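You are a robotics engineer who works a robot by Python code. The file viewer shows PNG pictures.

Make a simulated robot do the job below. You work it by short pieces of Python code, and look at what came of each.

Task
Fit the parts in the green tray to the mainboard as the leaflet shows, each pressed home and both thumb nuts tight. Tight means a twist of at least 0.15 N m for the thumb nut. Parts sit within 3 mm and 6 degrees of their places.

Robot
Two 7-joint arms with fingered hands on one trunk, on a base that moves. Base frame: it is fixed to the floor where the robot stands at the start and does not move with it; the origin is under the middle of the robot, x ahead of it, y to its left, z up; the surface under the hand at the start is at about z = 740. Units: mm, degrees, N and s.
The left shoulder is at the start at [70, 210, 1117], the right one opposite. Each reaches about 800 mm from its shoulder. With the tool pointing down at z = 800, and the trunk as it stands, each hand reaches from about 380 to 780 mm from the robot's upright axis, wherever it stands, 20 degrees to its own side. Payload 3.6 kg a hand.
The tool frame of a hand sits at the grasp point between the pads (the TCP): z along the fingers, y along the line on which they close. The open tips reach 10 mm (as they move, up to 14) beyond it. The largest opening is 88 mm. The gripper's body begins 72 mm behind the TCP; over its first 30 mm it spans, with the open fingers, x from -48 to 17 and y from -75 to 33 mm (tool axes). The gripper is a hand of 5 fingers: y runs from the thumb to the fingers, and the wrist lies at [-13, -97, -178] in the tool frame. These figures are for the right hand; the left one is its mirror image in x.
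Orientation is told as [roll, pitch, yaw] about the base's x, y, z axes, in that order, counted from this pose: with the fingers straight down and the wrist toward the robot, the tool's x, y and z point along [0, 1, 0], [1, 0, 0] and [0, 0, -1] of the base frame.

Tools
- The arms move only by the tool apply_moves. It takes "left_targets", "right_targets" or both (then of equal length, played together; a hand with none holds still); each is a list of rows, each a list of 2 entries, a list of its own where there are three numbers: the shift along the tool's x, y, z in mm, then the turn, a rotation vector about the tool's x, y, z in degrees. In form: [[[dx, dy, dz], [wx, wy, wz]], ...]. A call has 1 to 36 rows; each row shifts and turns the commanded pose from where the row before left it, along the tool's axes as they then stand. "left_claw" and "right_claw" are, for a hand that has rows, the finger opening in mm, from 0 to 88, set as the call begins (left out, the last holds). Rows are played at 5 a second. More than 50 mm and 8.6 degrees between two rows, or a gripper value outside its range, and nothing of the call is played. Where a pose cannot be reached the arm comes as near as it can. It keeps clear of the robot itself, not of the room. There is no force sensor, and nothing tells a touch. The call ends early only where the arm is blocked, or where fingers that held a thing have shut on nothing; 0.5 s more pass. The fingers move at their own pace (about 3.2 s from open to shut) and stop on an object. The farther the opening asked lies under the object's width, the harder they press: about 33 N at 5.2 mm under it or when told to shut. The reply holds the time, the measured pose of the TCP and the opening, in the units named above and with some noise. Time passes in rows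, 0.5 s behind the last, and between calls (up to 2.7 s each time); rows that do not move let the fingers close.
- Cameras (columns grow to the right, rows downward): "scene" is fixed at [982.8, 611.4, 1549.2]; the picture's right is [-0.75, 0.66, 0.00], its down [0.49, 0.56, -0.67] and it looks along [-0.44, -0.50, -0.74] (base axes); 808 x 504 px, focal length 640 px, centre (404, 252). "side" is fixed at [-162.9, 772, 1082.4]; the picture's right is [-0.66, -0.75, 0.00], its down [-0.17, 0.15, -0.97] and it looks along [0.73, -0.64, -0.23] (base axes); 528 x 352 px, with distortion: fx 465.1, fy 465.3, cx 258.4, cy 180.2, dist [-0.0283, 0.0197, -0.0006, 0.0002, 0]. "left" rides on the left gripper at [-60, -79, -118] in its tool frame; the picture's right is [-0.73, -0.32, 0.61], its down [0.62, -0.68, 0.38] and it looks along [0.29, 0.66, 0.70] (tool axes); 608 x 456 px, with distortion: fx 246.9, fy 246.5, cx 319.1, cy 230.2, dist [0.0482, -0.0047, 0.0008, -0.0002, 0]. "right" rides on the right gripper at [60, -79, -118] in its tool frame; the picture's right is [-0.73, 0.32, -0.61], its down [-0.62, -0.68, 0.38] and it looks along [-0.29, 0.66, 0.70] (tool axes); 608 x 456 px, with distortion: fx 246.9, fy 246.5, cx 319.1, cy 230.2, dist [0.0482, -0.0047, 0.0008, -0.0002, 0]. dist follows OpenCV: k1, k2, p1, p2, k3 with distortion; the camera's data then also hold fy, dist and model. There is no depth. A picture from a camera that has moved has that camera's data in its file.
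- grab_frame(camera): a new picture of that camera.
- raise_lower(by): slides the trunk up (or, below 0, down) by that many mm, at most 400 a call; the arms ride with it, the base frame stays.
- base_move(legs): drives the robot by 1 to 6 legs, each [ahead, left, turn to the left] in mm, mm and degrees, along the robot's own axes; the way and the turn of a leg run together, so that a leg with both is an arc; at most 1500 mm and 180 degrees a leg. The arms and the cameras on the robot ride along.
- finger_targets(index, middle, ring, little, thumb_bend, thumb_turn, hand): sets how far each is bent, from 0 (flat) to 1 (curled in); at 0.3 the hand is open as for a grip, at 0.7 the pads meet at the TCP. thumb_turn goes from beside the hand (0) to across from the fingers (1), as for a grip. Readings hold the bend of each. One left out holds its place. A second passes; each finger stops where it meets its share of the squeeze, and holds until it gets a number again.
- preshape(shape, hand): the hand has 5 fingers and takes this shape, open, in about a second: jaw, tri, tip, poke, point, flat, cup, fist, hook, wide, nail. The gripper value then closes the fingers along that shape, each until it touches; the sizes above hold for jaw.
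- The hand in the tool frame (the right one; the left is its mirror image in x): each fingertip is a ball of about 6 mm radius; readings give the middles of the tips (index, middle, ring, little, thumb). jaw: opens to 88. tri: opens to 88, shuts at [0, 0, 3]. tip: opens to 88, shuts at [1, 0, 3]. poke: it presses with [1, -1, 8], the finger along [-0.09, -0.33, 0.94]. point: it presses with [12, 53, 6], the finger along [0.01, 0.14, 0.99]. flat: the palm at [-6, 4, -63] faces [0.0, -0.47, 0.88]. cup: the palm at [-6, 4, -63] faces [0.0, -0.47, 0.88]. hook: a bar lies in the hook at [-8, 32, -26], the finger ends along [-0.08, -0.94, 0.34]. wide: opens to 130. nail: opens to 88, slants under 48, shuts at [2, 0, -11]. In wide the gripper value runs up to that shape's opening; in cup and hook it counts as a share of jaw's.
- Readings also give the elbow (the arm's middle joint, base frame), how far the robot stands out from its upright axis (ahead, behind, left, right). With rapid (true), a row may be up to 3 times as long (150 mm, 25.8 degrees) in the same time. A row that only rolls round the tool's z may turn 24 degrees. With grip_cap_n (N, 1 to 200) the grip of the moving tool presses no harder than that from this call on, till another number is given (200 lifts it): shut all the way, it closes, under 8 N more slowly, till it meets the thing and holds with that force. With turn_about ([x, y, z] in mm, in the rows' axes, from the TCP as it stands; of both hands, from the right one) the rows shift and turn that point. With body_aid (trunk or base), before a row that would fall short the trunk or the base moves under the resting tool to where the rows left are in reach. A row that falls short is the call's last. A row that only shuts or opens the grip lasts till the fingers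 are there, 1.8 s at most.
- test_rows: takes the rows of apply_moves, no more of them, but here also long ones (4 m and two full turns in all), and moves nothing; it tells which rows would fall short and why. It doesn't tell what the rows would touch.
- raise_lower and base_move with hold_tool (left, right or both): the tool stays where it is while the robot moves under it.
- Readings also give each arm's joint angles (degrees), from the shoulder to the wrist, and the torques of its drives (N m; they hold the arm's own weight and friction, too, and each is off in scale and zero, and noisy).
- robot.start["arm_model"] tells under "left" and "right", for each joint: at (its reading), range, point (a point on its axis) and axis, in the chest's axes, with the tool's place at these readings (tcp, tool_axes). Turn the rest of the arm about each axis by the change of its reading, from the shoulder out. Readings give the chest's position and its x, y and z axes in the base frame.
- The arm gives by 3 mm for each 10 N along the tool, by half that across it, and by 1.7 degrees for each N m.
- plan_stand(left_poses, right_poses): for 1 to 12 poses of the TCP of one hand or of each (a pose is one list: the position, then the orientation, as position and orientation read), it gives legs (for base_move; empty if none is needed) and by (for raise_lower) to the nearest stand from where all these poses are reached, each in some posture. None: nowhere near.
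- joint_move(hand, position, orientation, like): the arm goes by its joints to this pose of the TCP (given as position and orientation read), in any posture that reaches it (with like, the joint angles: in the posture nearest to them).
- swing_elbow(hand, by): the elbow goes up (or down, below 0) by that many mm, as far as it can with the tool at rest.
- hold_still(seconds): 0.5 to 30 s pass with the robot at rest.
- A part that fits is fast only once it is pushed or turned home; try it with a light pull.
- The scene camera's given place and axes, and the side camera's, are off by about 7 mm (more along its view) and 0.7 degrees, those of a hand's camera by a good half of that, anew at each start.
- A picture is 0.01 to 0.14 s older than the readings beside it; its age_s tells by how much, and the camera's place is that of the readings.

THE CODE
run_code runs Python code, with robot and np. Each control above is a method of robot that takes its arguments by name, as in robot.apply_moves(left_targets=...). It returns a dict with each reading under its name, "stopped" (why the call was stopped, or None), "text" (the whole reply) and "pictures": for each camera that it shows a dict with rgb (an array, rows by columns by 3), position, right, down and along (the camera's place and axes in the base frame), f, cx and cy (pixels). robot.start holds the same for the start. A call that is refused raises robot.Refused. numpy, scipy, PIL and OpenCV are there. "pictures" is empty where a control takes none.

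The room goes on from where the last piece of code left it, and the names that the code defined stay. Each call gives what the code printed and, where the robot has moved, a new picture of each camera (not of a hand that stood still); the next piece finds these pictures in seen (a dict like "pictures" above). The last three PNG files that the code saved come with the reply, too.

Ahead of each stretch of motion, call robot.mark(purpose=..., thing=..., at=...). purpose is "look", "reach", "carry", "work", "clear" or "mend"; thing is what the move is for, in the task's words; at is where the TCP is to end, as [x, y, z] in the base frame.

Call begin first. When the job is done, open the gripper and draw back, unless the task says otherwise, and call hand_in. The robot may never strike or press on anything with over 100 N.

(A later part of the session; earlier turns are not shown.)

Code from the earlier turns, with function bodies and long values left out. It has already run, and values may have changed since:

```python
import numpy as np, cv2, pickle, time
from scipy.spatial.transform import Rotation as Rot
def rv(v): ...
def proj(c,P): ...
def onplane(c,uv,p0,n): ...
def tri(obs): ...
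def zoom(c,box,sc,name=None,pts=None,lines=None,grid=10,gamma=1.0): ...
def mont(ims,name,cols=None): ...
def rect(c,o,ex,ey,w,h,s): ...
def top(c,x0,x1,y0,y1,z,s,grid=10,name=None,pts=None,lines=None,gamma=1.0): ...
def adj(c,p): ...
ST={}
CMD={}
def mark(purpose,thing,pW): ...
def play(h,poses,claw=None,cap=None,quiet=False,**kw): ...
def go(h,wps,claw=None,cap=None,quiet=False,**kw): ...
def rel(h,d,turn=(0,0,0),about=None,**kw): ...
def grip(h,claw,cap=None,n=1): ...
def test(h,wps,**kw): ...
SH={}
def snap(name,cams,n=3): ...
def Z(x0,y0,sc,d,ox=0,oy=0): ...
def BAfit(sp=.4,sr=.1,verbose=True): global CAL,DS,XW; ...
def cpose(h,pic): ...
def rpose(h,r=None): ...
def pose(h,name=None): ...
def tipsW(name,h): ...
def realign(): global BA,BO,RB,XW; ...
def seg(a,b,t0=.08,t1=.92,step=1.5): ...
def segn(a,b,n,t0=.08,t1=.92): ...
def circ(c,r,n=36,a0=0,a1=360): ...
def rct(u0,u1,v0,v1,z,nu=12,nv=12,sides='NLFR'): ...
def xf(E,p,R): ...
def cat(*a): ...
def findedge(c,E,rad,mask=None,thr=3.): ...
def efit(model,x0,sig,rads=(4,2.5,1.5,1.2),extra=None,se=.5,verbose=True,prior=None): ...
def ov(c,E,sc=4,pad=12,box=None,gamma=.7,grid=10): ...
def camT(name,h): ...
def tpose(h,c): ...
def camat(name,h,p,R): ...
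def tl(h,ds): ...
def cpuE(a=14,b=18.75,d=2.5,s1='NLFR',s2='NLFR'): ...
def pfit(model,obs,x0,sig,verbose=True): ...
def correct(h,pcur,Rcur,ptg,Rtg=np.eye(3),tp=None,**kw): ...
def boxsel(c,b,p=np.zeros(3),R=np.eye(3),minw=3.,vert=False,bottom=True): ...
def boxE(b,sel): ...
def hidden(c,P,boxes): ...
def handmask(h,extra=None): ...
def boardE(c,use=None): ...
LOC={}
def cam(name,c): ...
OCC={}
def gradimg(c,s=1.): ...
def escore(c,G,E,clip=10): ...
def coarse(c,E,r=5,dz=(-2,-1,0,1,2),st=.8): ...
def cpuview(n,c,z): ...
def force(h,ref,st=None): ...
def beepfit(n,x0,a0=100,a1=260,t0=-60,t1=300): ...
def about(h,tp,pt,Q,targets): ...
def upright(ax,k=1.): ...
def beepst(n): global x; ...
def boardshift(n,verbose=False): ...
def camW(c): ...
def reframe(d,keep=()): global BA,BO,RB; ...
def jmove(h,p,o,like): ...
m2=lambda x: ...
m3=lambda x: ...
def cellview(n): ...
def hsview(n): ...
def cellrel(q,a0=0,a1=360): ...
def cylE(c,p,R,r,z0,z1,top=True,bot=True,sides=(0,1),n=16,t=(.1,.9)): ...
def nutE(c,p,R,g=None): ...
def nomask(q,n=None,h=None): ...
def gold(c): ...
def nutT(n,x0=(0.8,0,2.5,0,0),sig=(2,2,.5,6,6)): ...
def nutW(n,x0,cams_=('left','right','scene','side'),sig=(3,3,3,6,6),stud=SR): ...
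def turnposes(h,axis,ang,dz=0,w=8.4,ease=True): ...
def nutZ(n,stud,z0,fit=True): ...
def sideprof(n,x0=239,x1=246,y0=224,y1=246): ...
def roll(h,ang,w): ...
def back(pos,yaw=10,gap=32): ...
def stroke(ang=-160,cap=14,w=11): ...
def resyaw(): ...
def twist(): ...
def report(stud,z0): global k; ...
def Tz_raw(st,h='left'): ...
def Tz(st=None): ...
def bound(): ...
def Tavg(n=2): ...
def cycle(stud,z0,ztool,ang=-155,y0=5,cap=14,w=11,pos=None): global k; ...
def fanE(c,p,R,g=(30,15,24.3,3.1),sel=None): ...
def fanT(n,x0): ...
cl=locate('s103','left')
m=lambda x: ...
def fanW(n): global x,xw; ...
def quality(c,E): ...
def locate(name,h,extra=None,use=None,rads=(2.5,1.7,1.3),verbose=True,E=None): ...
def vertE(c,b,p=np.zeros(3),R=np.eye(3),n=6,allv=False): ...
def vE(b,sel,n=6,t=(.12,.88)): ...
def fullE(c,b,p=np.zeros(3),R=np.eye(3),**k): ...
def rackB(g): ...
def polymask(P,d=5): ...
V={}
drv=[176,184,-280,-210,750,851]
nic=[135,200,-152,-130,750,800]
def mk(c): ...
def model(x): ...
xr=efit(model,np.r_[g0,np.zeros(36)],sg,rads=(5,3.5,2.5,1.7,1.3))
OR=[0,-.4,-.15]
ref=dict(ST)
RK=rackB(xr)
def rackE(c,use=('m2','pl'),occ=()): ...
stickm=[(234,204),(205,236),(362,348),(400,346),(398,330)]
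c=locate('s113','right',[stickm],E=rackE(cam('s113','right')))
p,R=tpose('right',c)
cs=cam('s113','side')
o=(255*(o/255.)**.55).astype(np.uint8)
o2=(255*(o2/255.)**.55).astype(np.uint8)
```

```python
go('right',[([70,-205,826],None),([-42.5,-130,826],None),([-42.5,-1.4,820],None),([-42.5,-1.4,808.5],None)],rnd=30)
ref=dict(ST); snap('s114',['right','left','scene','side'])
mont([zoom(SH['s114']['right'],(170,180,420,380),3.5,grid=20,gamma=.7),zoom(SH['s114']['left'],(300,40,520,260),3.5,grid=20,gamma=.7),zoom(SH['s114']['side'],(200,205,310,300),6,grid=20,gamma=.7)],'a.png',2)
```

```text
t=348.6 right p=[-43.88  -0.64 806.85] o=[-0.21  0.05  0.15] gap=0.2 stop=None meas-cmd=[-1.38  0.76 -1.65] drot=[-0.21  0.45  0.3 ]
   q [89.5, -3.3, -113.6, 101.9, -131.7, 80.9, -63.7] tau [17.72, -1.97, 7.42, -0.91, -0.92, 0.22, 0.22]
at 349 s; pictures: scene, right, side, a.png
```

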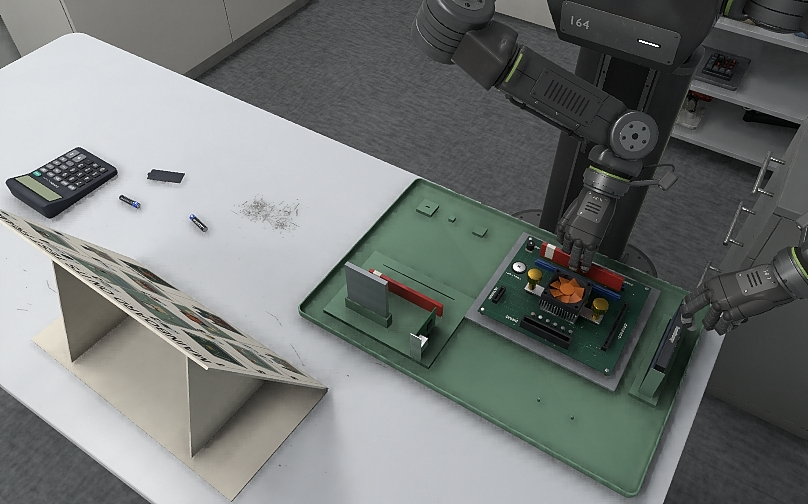

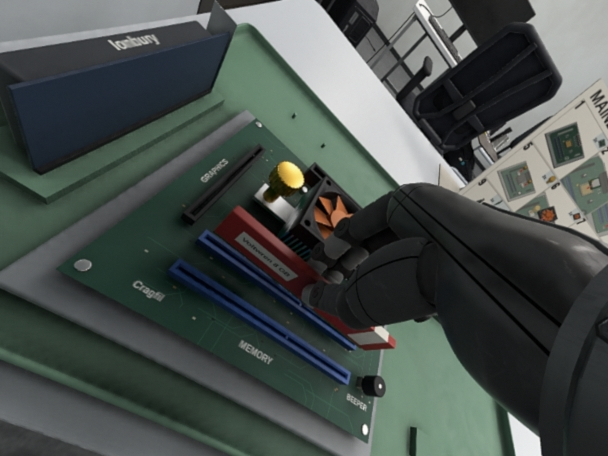

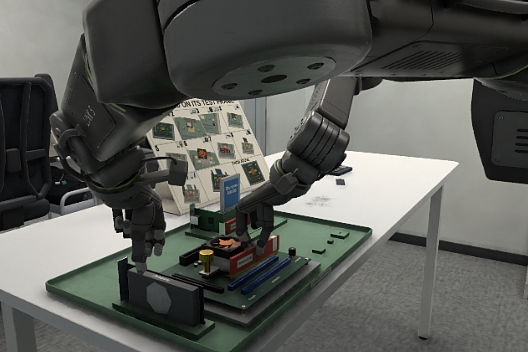

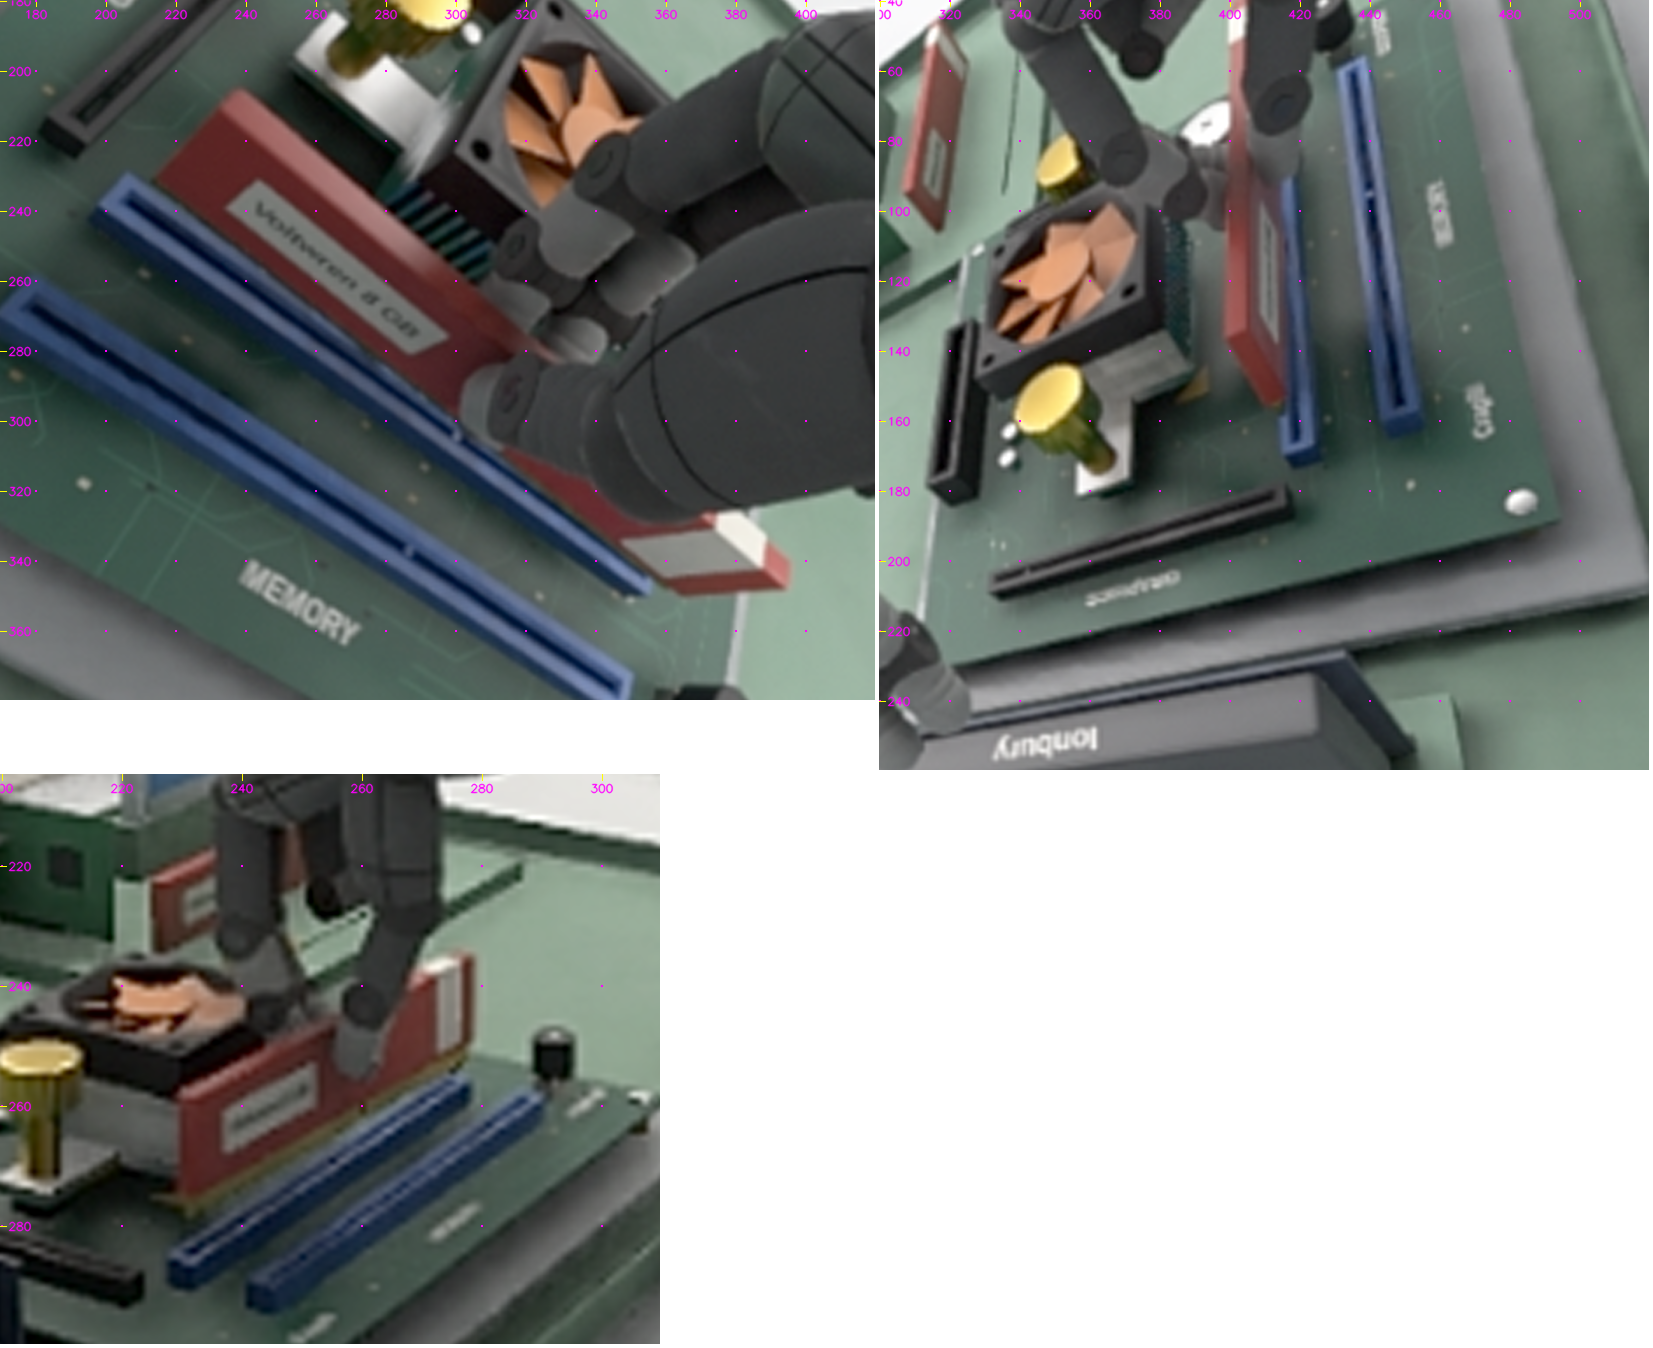

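```python
def lab(g): 
    v0,v1,z0,z1,b0,b1=g; u=-2.85
    return cat(segn([u,v0,z0],[u,v1,z0],10),segn([u,v0,z1],[u,v1,z1],10),segn([u,v0,z0],[u,v0,z1],4,.2,.8),segn([u,v1,z0],[u,v1,z1],4,.2,.8),segn([u,b0,0],[u,b0,26],6),segn([u,b1,0],[u,b1,26],6))
c111=LOC['s111','right']; c5=adj(V['s5','right'],xr[37:43]); c22=adj(V['s22','right'],xr[31:37])
o1=np.array([84.36,-214.93,752.45]); o2=np.array([122.46,-214.61,752.45])
print(onplane(c111,np.array([(221,250),(227,244),(279,281),(272,285.5)]),o1+[-2.85,0,0],[1,0,0])-o1, onplane(c22,np.array([(326.3,299.5),(330.5,313)]),o1+[-2.85,0,0],[1,0,0])-o1)
LG=efit(lambda g:[(c111,xf(lab(g),o1,np.eye(3))),(c22,xf(lab(g),o1,np.eye(3))),(c5,cat(xf(lab(g),o1,np.eye(3)),xf(lab(g),o2,np.eye(3))))],[8,52,8,19,-46,-58],[3]*6,rads=(3,2,1.3))
SB=[-2.7,2.7,-66.35,66.35,0,26.5]
def stickE(c,p,R):
    E=fullE(c,SB,p,R)(SB)
    if ((c['position']-p)@R)[0]<-20: E=cat(E,lab(LG))
    return E
def fingmask(c,p,R,h='right',st=None,tips=None):
    "rough picture mask of a tri-shaped hand at (p,R)"
    t=np.array((st or ST)[h+'_fingertips']); s=1 if h=='right' else -1; m=np.zeros(c['rgb'].shape[:2],np.uint8)
    ch=[([t[0],[9*s,t[0][1]+6,-9],[10*s,20+(t[0][1]-5)*.55,-28],[11*s,21,-65]],[6.5,8,9,10]),([t[1],[-6*s,t[1][1]+7,-9],[-6*s,21+(t[1][1]-5)*.55,-28],[-7*s,22,-65]],[6.5,8,9,10]),
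        ([t[4],[0,t[4][1]-8,-14],[0,-24+(t[4][1]+6)*.5,-42],[0,-27,-75]],[7.5,8.5,13,15]),([[-22*s,-5,-50],[-23*s,8,-35],[-24*s,20,-65]],[8,10,10]),([[-30*s,-5,-55],[-36*s,5,-42],[-38*s,15,-68]],[8,10,10]),
        ([[0,10,-80],[-10*s,-30,-105],[-13*s,-97,-178]],[24,32,40]),([[-28*s,8,-80],[-20*s,-30,-105]],[22,30])]
    for P,r in ch:
        for i in range(len(P)-1):
            for a in np.linspace(0,1,8):
                q=p+R@(np.array(P[i])*(1-a)+np.array(P[i+1])*a); d=(q-c['position'])@c['along']; cs_=d/np.linalg.norm(q-c['position'])
                if cs_>.45: cv2.circle(m,tuple(int(v) for v in proj(c,q).round()),int(np.ceil((r[i]*(1-a)+r[i+1]*a)*c['f']/d/cs_**.7+.5)),1,-1)
    return m>0
SHUT=polymask([[(302,262),(308,245),(330,222),(350,205),(400,180),(608,220),(608,456),(540,456),(420,322),(360,331),(338,324),(330,312),(300,306),(300,286),(315,280)]],7)
def partW(n,x0,Ef,box,h='right',use=None,occ=(),sig=(3,3,3,3,3,3),cams=('right','left','side','scene'),rads=(4,3,2,1.3),show_=True,own=None):
    "pose of a held part; x=(u,v,z,rx,ry,rz)"
    x0=np.array(x0,float); cor=np.array([[box[i],box[2+j],box[4+k]] for i in(0,1) for j in(0,1) for k in(0,1)])@rv(x0[3:]).T+x0[:3]
    LOC.pop((n,h),None); c=locate(n,h,[proj(cam(n,h),cor)],use=use); p,R=tpose(h,c); M=[]
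    for k in cams:
        if k not in SH[n]: continue
        if k==h: q=nomask(c); q['mask']=own if own is not None else (SHUT if h=='right' else SHUTL)
        else:
            q=nomask(PARK[k],n,k) if k in('left','right') else nomask(cam(n,k)); q['mask']=fingmask(q,p,R,h,SH[n]['st'])
            if k in('left','right'): q['mask']|=handmask(k)
        E=Ef(q,x0[:3],rv(x0[3:])); E=E[~hidden(q,xf(E,x0[:3],rv(x0[3:]))[:,0],list(OCC.values())+list(occ))]; M.append((q,E))
    x=efit(lambda x:[(q,xf(E,x[:3],rv(x[3:]))) for q,E in M],x0,sig,rads=rads)
    print('  in hand',(x[:3]-p)@R,'F',force(h,ref))
    ims=[]
    for q,E in M:
        E=xf(E,x[:3],rv(x[3:])); uv=proj(q,E[:,0]); w=max(np.ptp(uv[:,0].clip(0,808)),np.ptp(uv[:,1].clip(0,504)))+24; ims.append(ov(q,E,min(560/w,7),grid=0))
    if show_: mont(ims,'a.png',4 if len(ims)!=4 else 2)
    return x
p,R=rpose('right'); 
PARK={'left':cl}
xs=partW('s114',[-42,0,784.5,0,-1,0],stickE,SB)
```

```text
[[-2.85 54.79  7.92]
 [-2.85 54.85 18.85]
 [-2.85 14.9  19.67]
 [-2.85 14.13  8.83]] [[ -2.85 -44.57   3.14]
 [ -2.85 -58.16   2.56]]
x [  8.    52.23   6.8   19.49 -45.35 -58.77] 
  sd [3.   0.06 0.14 0.08 0.16 0.2 ] [(20, 40, 0.11), (29, 40, 0.12), (60, 80, 0.21)]
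s114 right true tool [-42.79  -0.27 807.52] [-0.3  -0.12 -0.03] true-cmd [-0.29  1.13 -0.98] true-cam [1.09 0.37 0.67] true-read [-1.25  0.8   0.32]
   alt [(152, 0.0), (152, 0.0), (118, 3.1), (99, 3.9), (88, 5.7)]
x [-44.29  -0.51 786.06   1.59   1.13  -1.67] 
  sd [0.12 0.12 0.14 0.16 0.34 0.09] [(79, 128, 0.23), (70, 130, 0.35), (69, 97, 0.23), (65, 82, 0.33)]
  in hand [-0.13 -1.55 21.46] F [-0. -0. -0. -0. -0. -0.]
at 349 s; pictures: a.png
```

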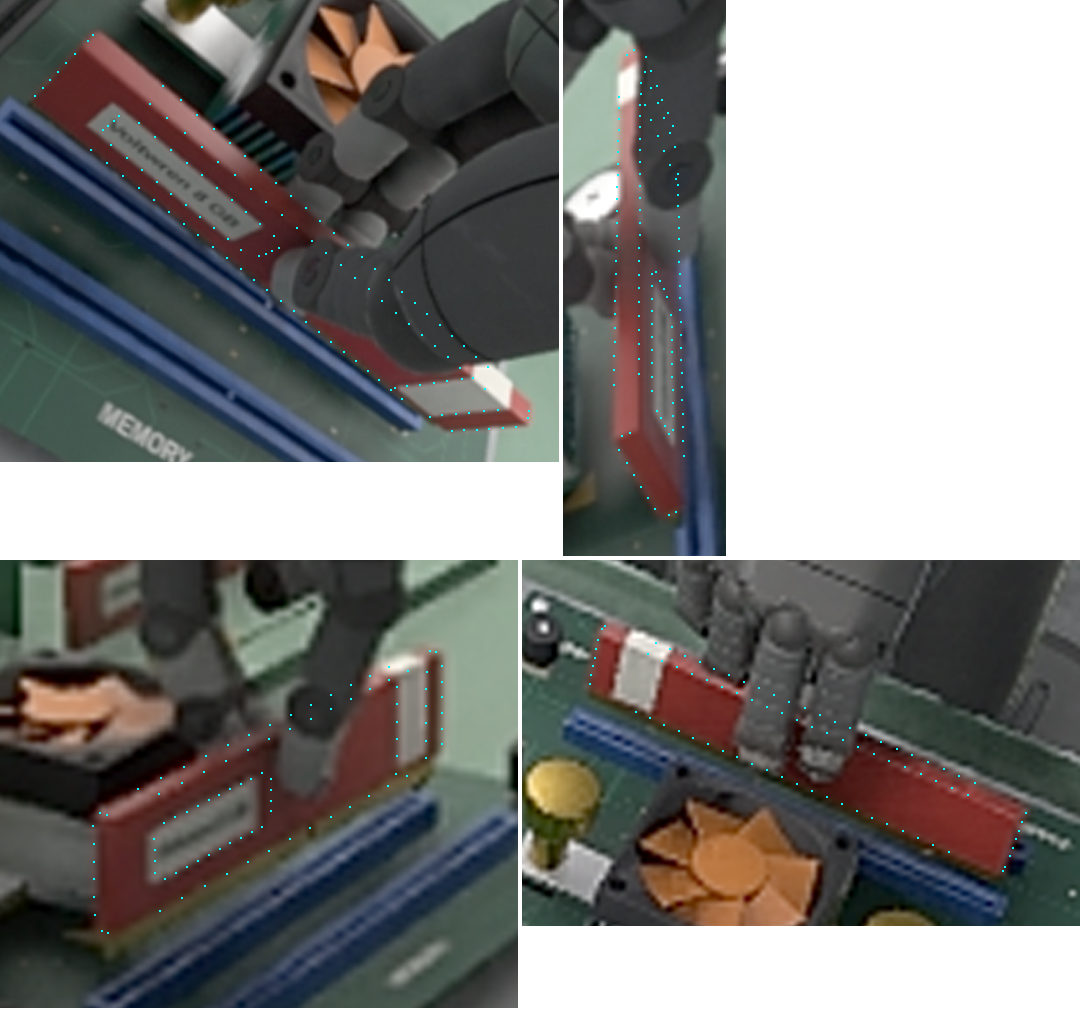

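```python
LG=efit(lambda g:[(c111,xf(lab(g),o1,np.eye(3))),(c22,xf(lab(g),o1,np.eye(3))),(c5,cat(xf(lab(g),o1,np.eye(3)),xf(lab(g),o2,np.eye(3))))],[14,55,7,19.5,-45.5,-58.5],[3]*6,rads=(2,1.5,1.3))
xs=partW('s114',xs,stickE,SB,rads=(2.5,2,1.3))
for n in ('s112','s113','s114'):
    q=camT(n,'right'); q['mask']=SHUT; E=stickE(q,np.array([0,0,-22.]),np.eye(3))
    efit(lambda x:[(q,xf(E,x[:3],rv(x[3:])))],[-1,0,-22,.5,0,-1],[2,2,1,2,2,2],rads=(3,2,1.3))
```

```text
x [ 14.9   55.4    6.76  19.46 -45.34 -58.77] 
  sd [0.07 0.15 0.13 0.08 0.16 0.2 ] [(28, 40, 0.06), (34, 40, 0.15), (67, 80, 0.21)]
s114 right true tool [-42.79  -0.26 807.52] [-0.3  -0.12 -0.03] true-cmd [-0.29  1.14 -0.98] true-cam [1.09 0.38 0.67] true-read [-1.25  0.8   0.32]
   alt [(152, 0.0), (152, 0.0), (120, 2.9), (117, 3.1), (96, 3.9)]
x [-44.65  -0.49 786.25   1.91   1.68  -1.45] 
  sd [0.11 0.1  0.13 0.17 0.34 0.08] [(87, 128, 0.28), (70, 129, 0.28), (71, 97, 0.22), (65, 82, 0.33)]
  in hand [-0.12 -1.91 21.27] F [-0. -0. -0. -0. -0. -0.]
x [ -1.34  -0.15 -21.3    0.75   0.72   0.25] 
  sd [0.2  0.15 0.37 0.34 0.39 0.18] [(82, 128, 0.12)]
x [ -1.54   0.38 -21.41   2.64   1.02   1.55] 
  sd [0.23 0.21 0.46 0.42 0.39 0.19] [(83, 128, 0.14)]
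x [ -2.12  -0.13 -21.6    2.15   3.05  -1.37] 
  sd [0.23 0.18 0.41 0.38 0.45 0.21] [(87, 128, 0.21)]
at 349 s; pictures: a.png
```

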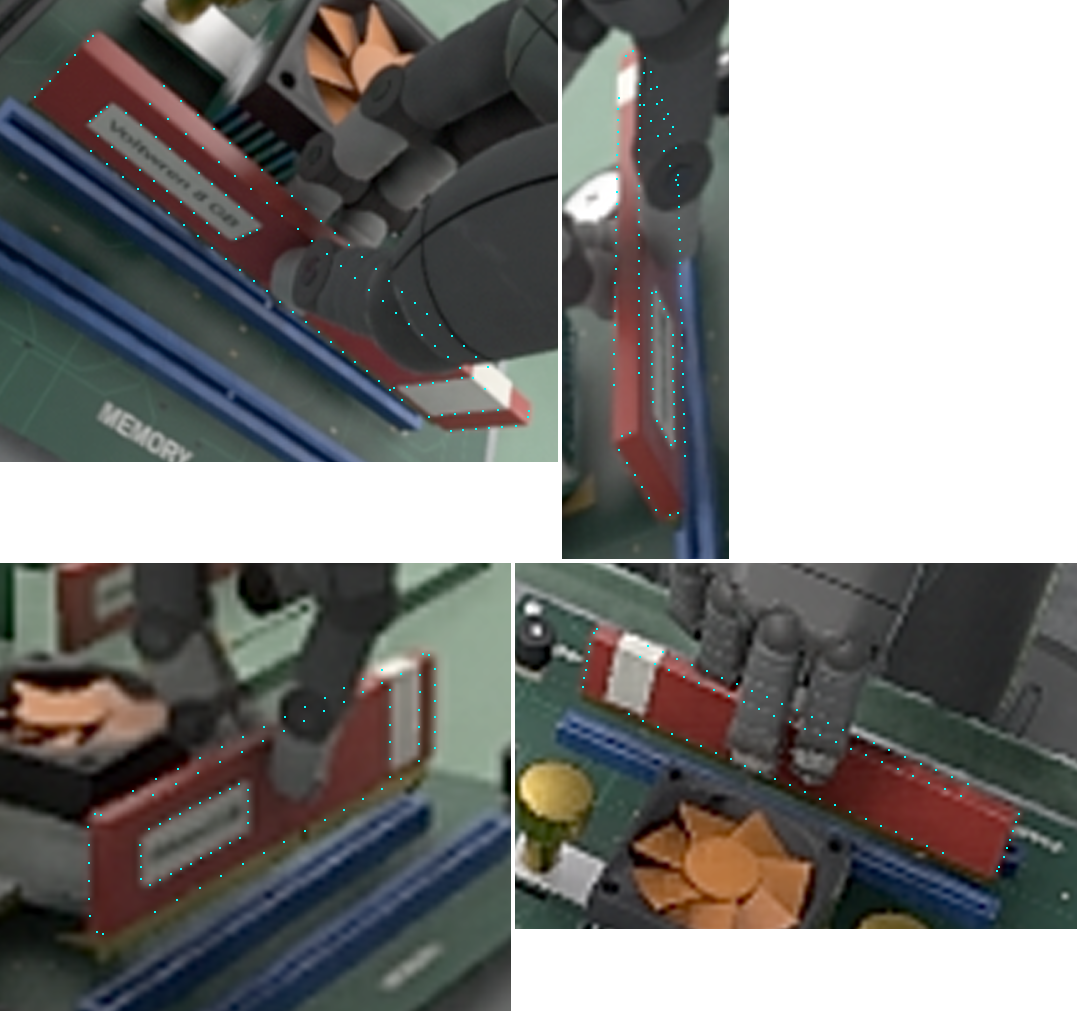

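```python
def fix(h,x,tgt,rot=(0,0,0),k=(1,1,1),n=2,**kw):
    "move the held part from pose x to tgt"
    p,R=CMD[h]; Q=rv(np.array(k)*Rot.from_matrix(rv(rot)@rv(x[3:6]).T).as_rotvec(degrees=True))
    return go(h,[(np.array(tgt)+Q@(p-x[:3]),Q@R)],n=n,**kw)
fix('right',xs,[-42.35,-.1,779.8],n=3)
ref=dict(ST); snap('s115',['right','left','scene','side'])
xs=partW('s115',[-42.35,-.1,779.8,0,0,0],stickE,SB)
```

```text
t=349.8 right p=[-40.34   0.77 798.92] o=[-1.93 -1.87  1.73] gap=0.2 stop=None meas-cmd=[ 0.5   0.99 -3.2 ] drot=[-0.    0.18  0.39]
   q [89.2, -4.9, -115.4, 100.8, -133.3, 81.2, -64.2] tau [19.29, -1.75, 7.53, -1.0, -0.78, 0.41, 0.2]
s115 right true tool [-40.93   1.11 800.42] [-2.01 -2.13  1.52] true-cmd [-0.09  1.33 -1.7 ] true-cam [-0.59  0.35  1.5 ] true-read [-0.23  0.04  0.72]
   alt [(141, 0.0), (141, 0.0), (101, 2.8), (97, 2.6), (80, 6.0)]
x [-41.92   0.87 779.15   0.93  -0.62   1.82] 
  sd [0.11 0.09 0.12 0.14 0.31 0.07] [(82, 128, 0.19), (77, 130, 0.26), (64, 97, 0.15), (66, 82, 0.31)]
  in hand [ 0.53 -1.79 21.22] F [-0. -0. -0. -0. -0. -0.]
at 350 s; pictures: scene, right, side, a.png
```

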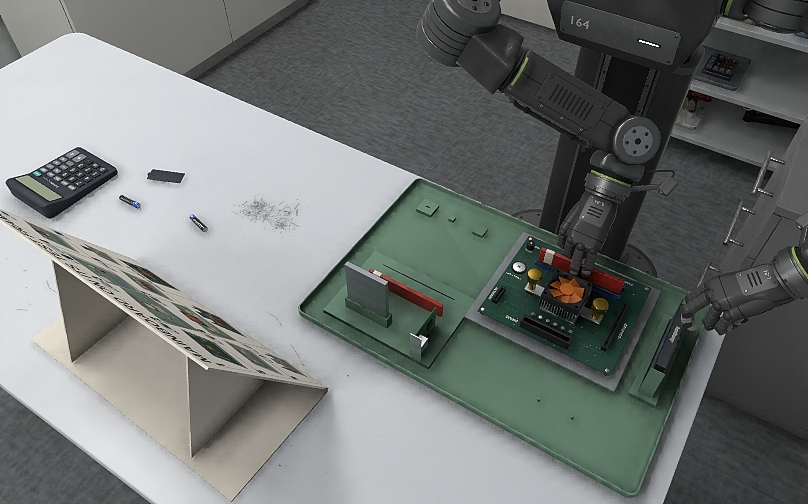

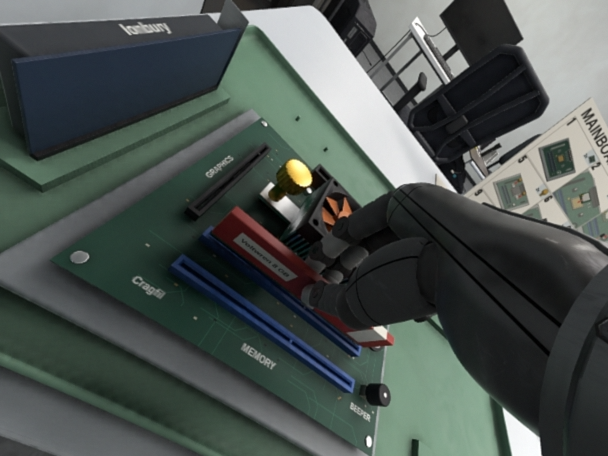

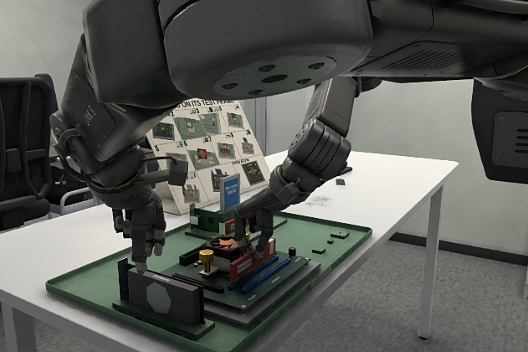

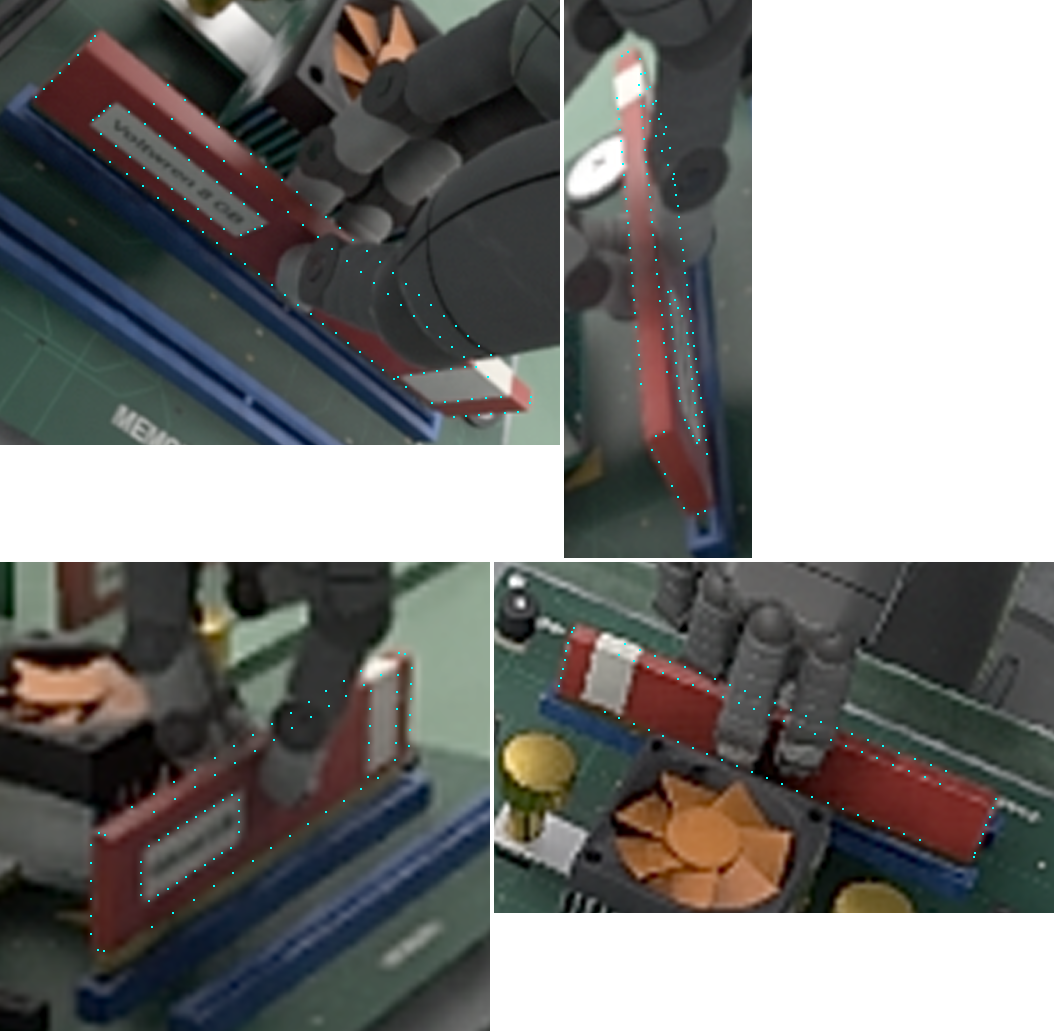

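```python
def inhand(n,x0=(-1.5,0,-21.4,2,1,0)):
    q=camT(n,'right'); q['mask']=SHUT; E=stickE(q,np.array([0,0,-22.]),np.eye(3))
    return efit(lambda x:[(q,xf(E,x[:3],rv(x[3:])))],x0,[2,2,1,2,2,2],rads=(3,2,1.3),verbose=False)
print(inhand('s115'))
for i in range(4):
    r=robot.grab_frame(camera='right'); SH['tmp']={'right':r['pictures']['right']}; print(r.get('t'),r.get('right_fingertips'),inhand('tmp'))
```

```text
[ -1.89   0.65 -20.85   3.16   1.23   0.42]
None None [ -1.86   0.64 -20.88   3.14   1.17   0.4 ]
None None [ -1.9    0.67 -20.84   3.16   1.22   0.42]
None None [ -1.9    0.65 -20.83   3.18   1.24   0.42]
None None [ -1.9    0.66 -20.81   3.17   1.16   0.43]
at 350 s; pictures: none, as the robot has not moved
```

```python
fix('right',xs,[-42.35,-.1,778.6],n=2,k=(1,.5,1))
snap('s116',['right','left','scene','side'])
xs=partW('s116',[-42.35,-.1,778.6,0,0,0],stickE,SB); print(inhand('s116'))
```

```text
t=350.8 right p=[-41.97  -0.34 800.55] o=[-2.72 -1.42 -0.04] gap=0.2 stop=None meas-cmd=[-0.79  0.52 -1.03] drot=[0.13 0.32 0.41]
   q [90.5, -6.5, -116.7, 99.5, -130.6, 81.0, -62.5] tau [19.72, 0.55, 6.71, -1.5, -0.72, 0.86, 0.21]
s116 right true tool [-41.07   0.8  800.36] [-2.84 -1.65 -0.31] true-cmd [ 0.1   1.66 -1.22] true-cam [ 0.9   1.14 -0.19] true-read [-0.19 -0.02  0.66]
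   alt [(131, 0.0), (131, 0.0), (130, 0.0), (101, 2.7), (68, 4.3)]
x [-42.56  -0.47 779.     0.94   1.12   0.15] 
  sd [0.11 0.09 0.13 0.16 0.3  0.08] [(85, 128, 0.16), (74, 130, 0.27), (71, 97, 0.21), (53, 69, 0.2)]
  in hand [-0.23 -2.09 21.34] F [-1.98  2.44  0.8  -0.08 -0.06  0.03]
[ -2.22   0.01 -20.89   3.9    2.47   0.59]
at 351 s; pictures: scene, side, a.png
```

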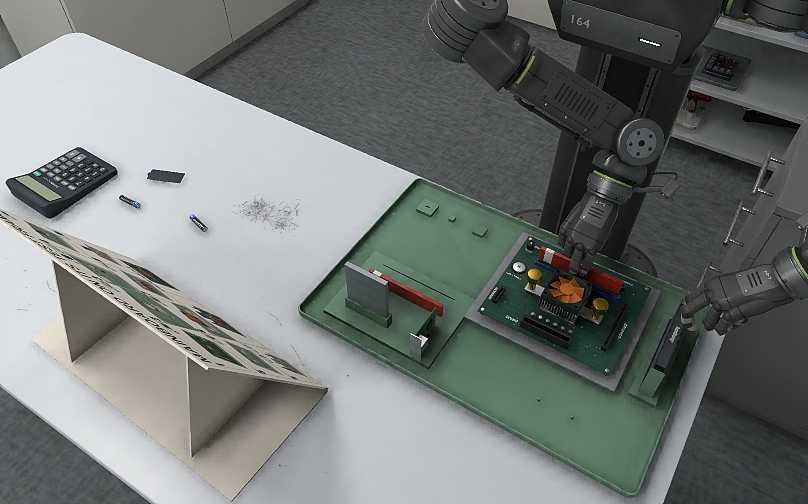

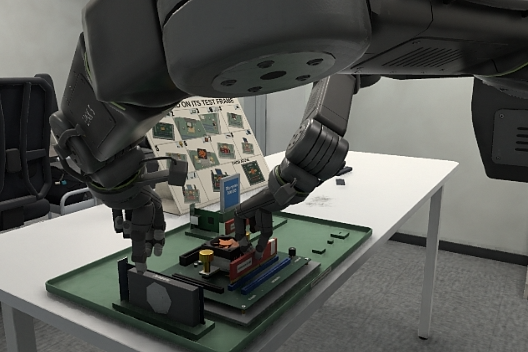

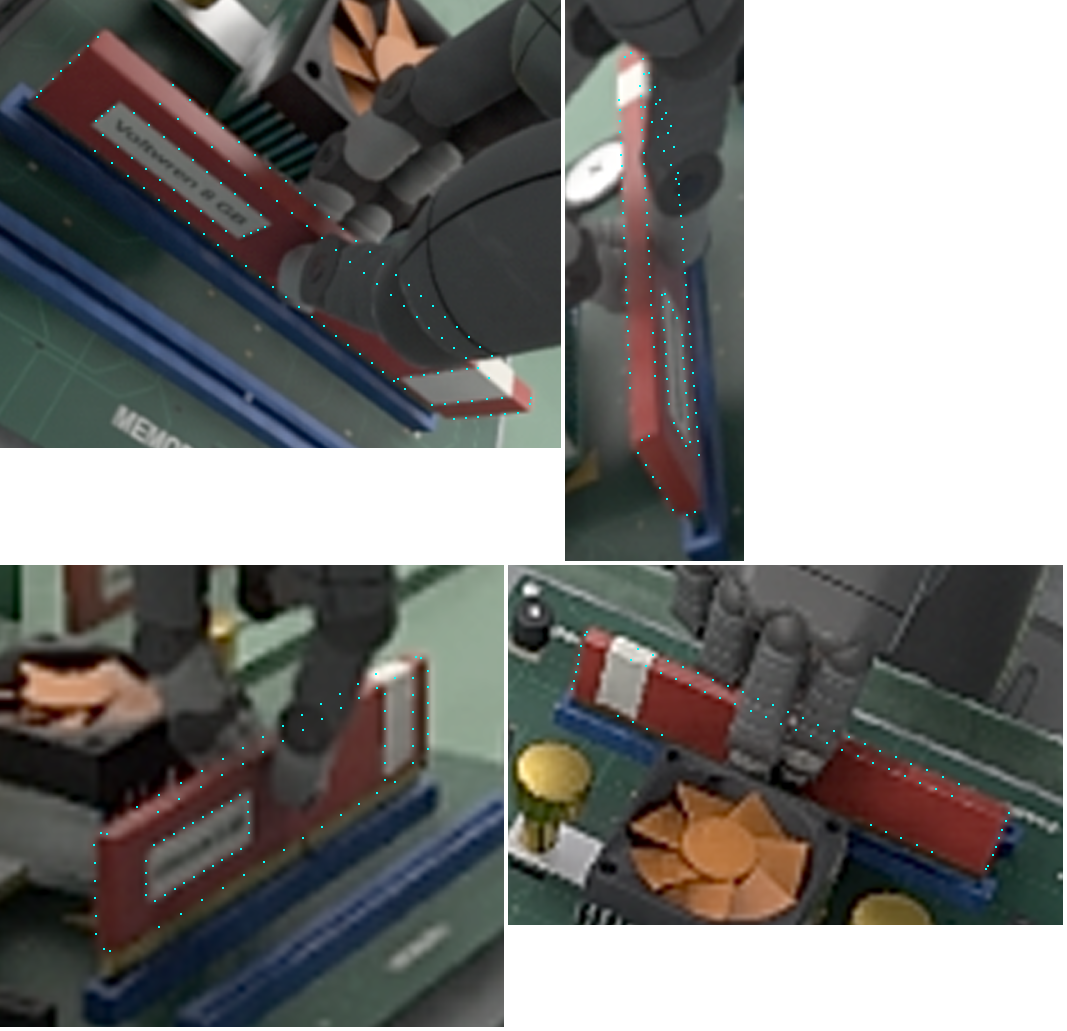

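```python
p,R=CMD['right']
mark('carry','memory stick',p+[.25,.35,-7])
play('right',[(p+[.25,.35,-z],R) for z in (2.5,5,7)])
snap('s117',['right','left','scene','side'])
xs=partW('s117',[-42.35,-.1,774,0,0,0],stickE,SB); print(inhand('s117'))
```

```text
t=351.6 right p=[-40.66  -1.28 797.41] o=[-2.68 -1.62 -0.1 ] gap=0.2 stop=None meas-cmd=[ 0.27 -0.77  2.83] drot=[0.17 0.12 0.35]
   q [90.2, -6.6, -116.9, 99.1, -131.0, 80.8, -62.5] tau [13.84, -0.94, 3.43, -1.68, -0.08, 0.01, 0.2]
s117 right true tool [-40.88   0.84 798.48] [-2.84 -1.83 -0.32] true-cmd [0.04 1.35 3.9 ] true-cam [-0.22  2.12  1.07] true-read [-0.46  2.35 -0.12]
   alt [(127, 0.0), (127, 0.0), (121, 0.7), (100, 2.8), (73, 4.6)]
x [-42.3   -1.13 777.52  -0.41   1.55   0.03] 
  sd [0.1  0.09 0.12 0.14 0.29 0.07] [(84, 128, 0.18), (75, 129, 0.22), (71, 97, 0.22), (53, 69, 0.21)]
  in hand [-0.94 -2.07 20.97] F [-3.6  -0.63 15.23 -0.01  0.06  0.04]
[ -2.27  -0.67 -20.49   2.79   2.95   0.62]
at 352 s; pictures: scene, side, a.png
```

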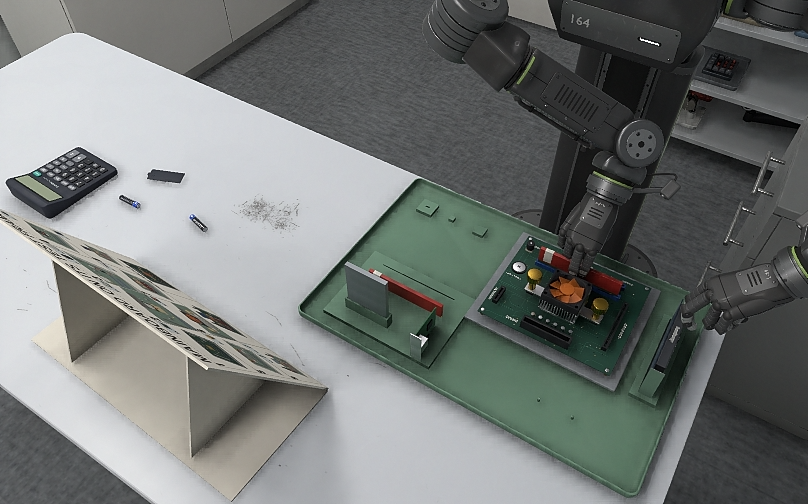

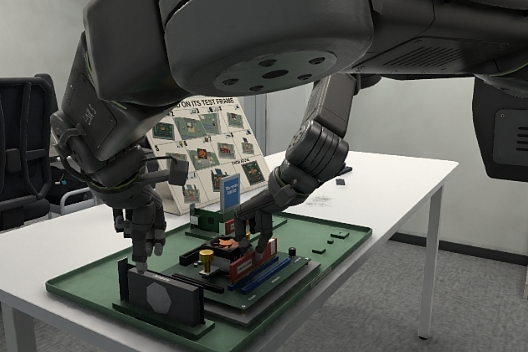

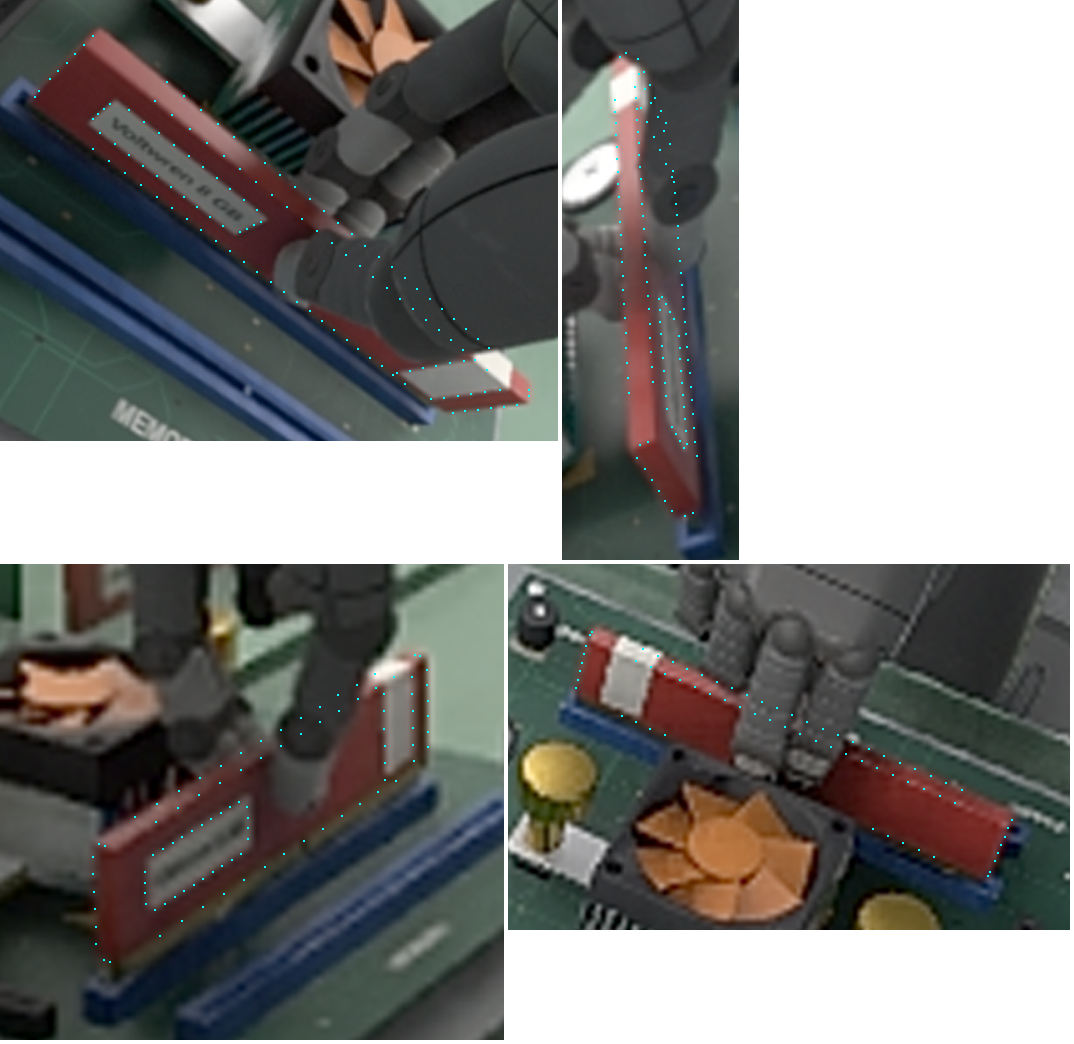

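```python
c=nomask(LOC['s114','right'])
def strip(c,u,z0,z1,v0=-75,v1=75,s=11,g=.6):
    o=rect(c,[u,v1,z1],[0,-1,0],[0,0,-1],v1-v0,z1-z0,s).copy(); o=(255*(o/255.)**g).astype(np.uint8)
    for v in range(int(np.ceil(v0/5))*5,int(v1),5):
        X=int((v1-v)*s); o[:8 if v%10 else 14,X:X+1]=(255,0,255); o[-8:,X:X+1]=(255,0,255)
        if v%10==0: cv2.putText(o,str(v),(X-10,26),0,.4,(255,0,255),1,cv2.LINE_AA)
    for z in range(int(np.ceil(z0/5))*5,int(z1),5): Y=int((z1-z)*s); o[Y:Y+1,:10]=(255,0,255); cv2.putText(o,str(z),(12,Y+4),0,.4,(255,0,255),1,cv2.LINE_AA)
    return o
mont([top(c,-74,-36,-75,75,772.1,11,grid=5,gamma=.6),strip(cam('s114','side'),-45.4,762,795),strip(cam('s114','scene'),-44.1,762,795),strip(cam('s117','side'),-43,762,790)],'a.png',1)
```

```text
at 352 s; pictures: a.png
```

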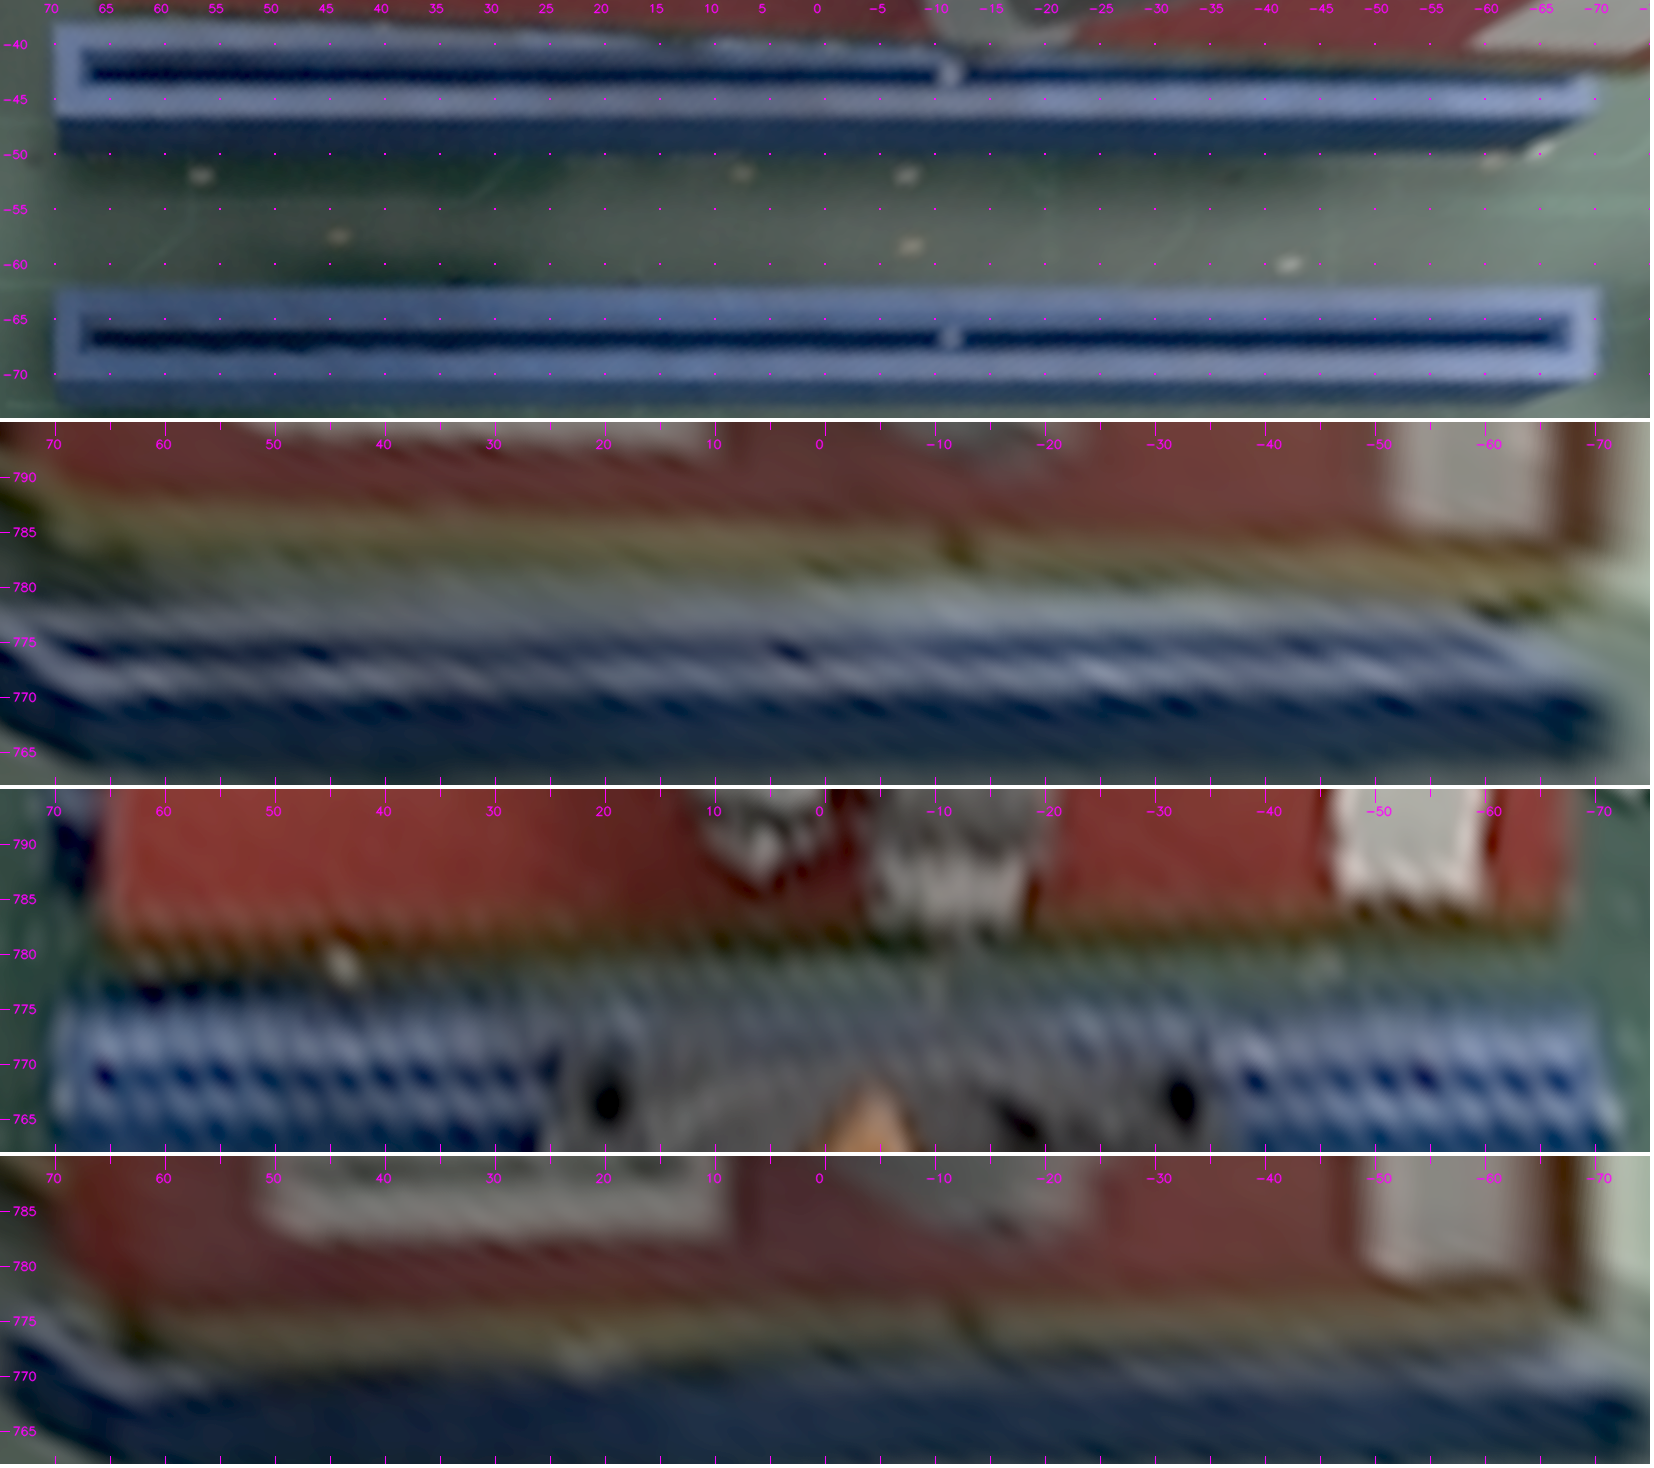

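```python
p,R=CMD['right']
play('right',[(p+[0,0,4.2],R),(p+[0,1.3,4.2],R),(p+[0,1.3,3],R),(p+[0,1.3,1.5],R)])
snap('s118',['right','left','scene','side'])
xs=partW('s118',[-42.35,-.1,775.5,0,0,0],stickE,SB); print(inhand('s118'))
```

```text
t=352.7 right p=[-40.79   0.47 799.13] o=[-2.83 -1.66 -0.22] gap=0.2 stop=None meas-cmd=[ 0.14 -0.32  3.05] drot=[0.02 0.07 0.22]
   q [90.2, -6.9, -116.9, 98.8, -130.9, 80.8, -62.6] tau [14.47, -0.88, 5.16, -1.57, -0.48, -0.32, 0.26]
s118 right true tool [-40.72   1.26 798.44] [-2.89 -1.84 -0.42] true-cmd [0.2  0.47 2.36] true-cam [ 0.07  0.79 -0.69] true-read [-0.31  2.36 -0.16]
   alt [(125, 0.0), (125, 0.0), (124, 0.0), (100, 2.5), (99, 2.5)]
x [-42.31  -1.14 777.38  -0.36   1.7    0.02] 
  sd [0.1  0.09 0.12 0.15 0.29 0.08] [(86, 128, 0.15), (71, 129, 0.29), (71, 97, 0.18), (53, 69, 0.2)]
  in hand [-1.36 -2.25 21.1 ] F [-3.74 -2.65 12.58 -0.03 -0.01  0.01]
[ -2.4   -1.09 -20.63   2.88   3.02   0.7 ]
at 353 s; pictures: scene, side, a.png
```

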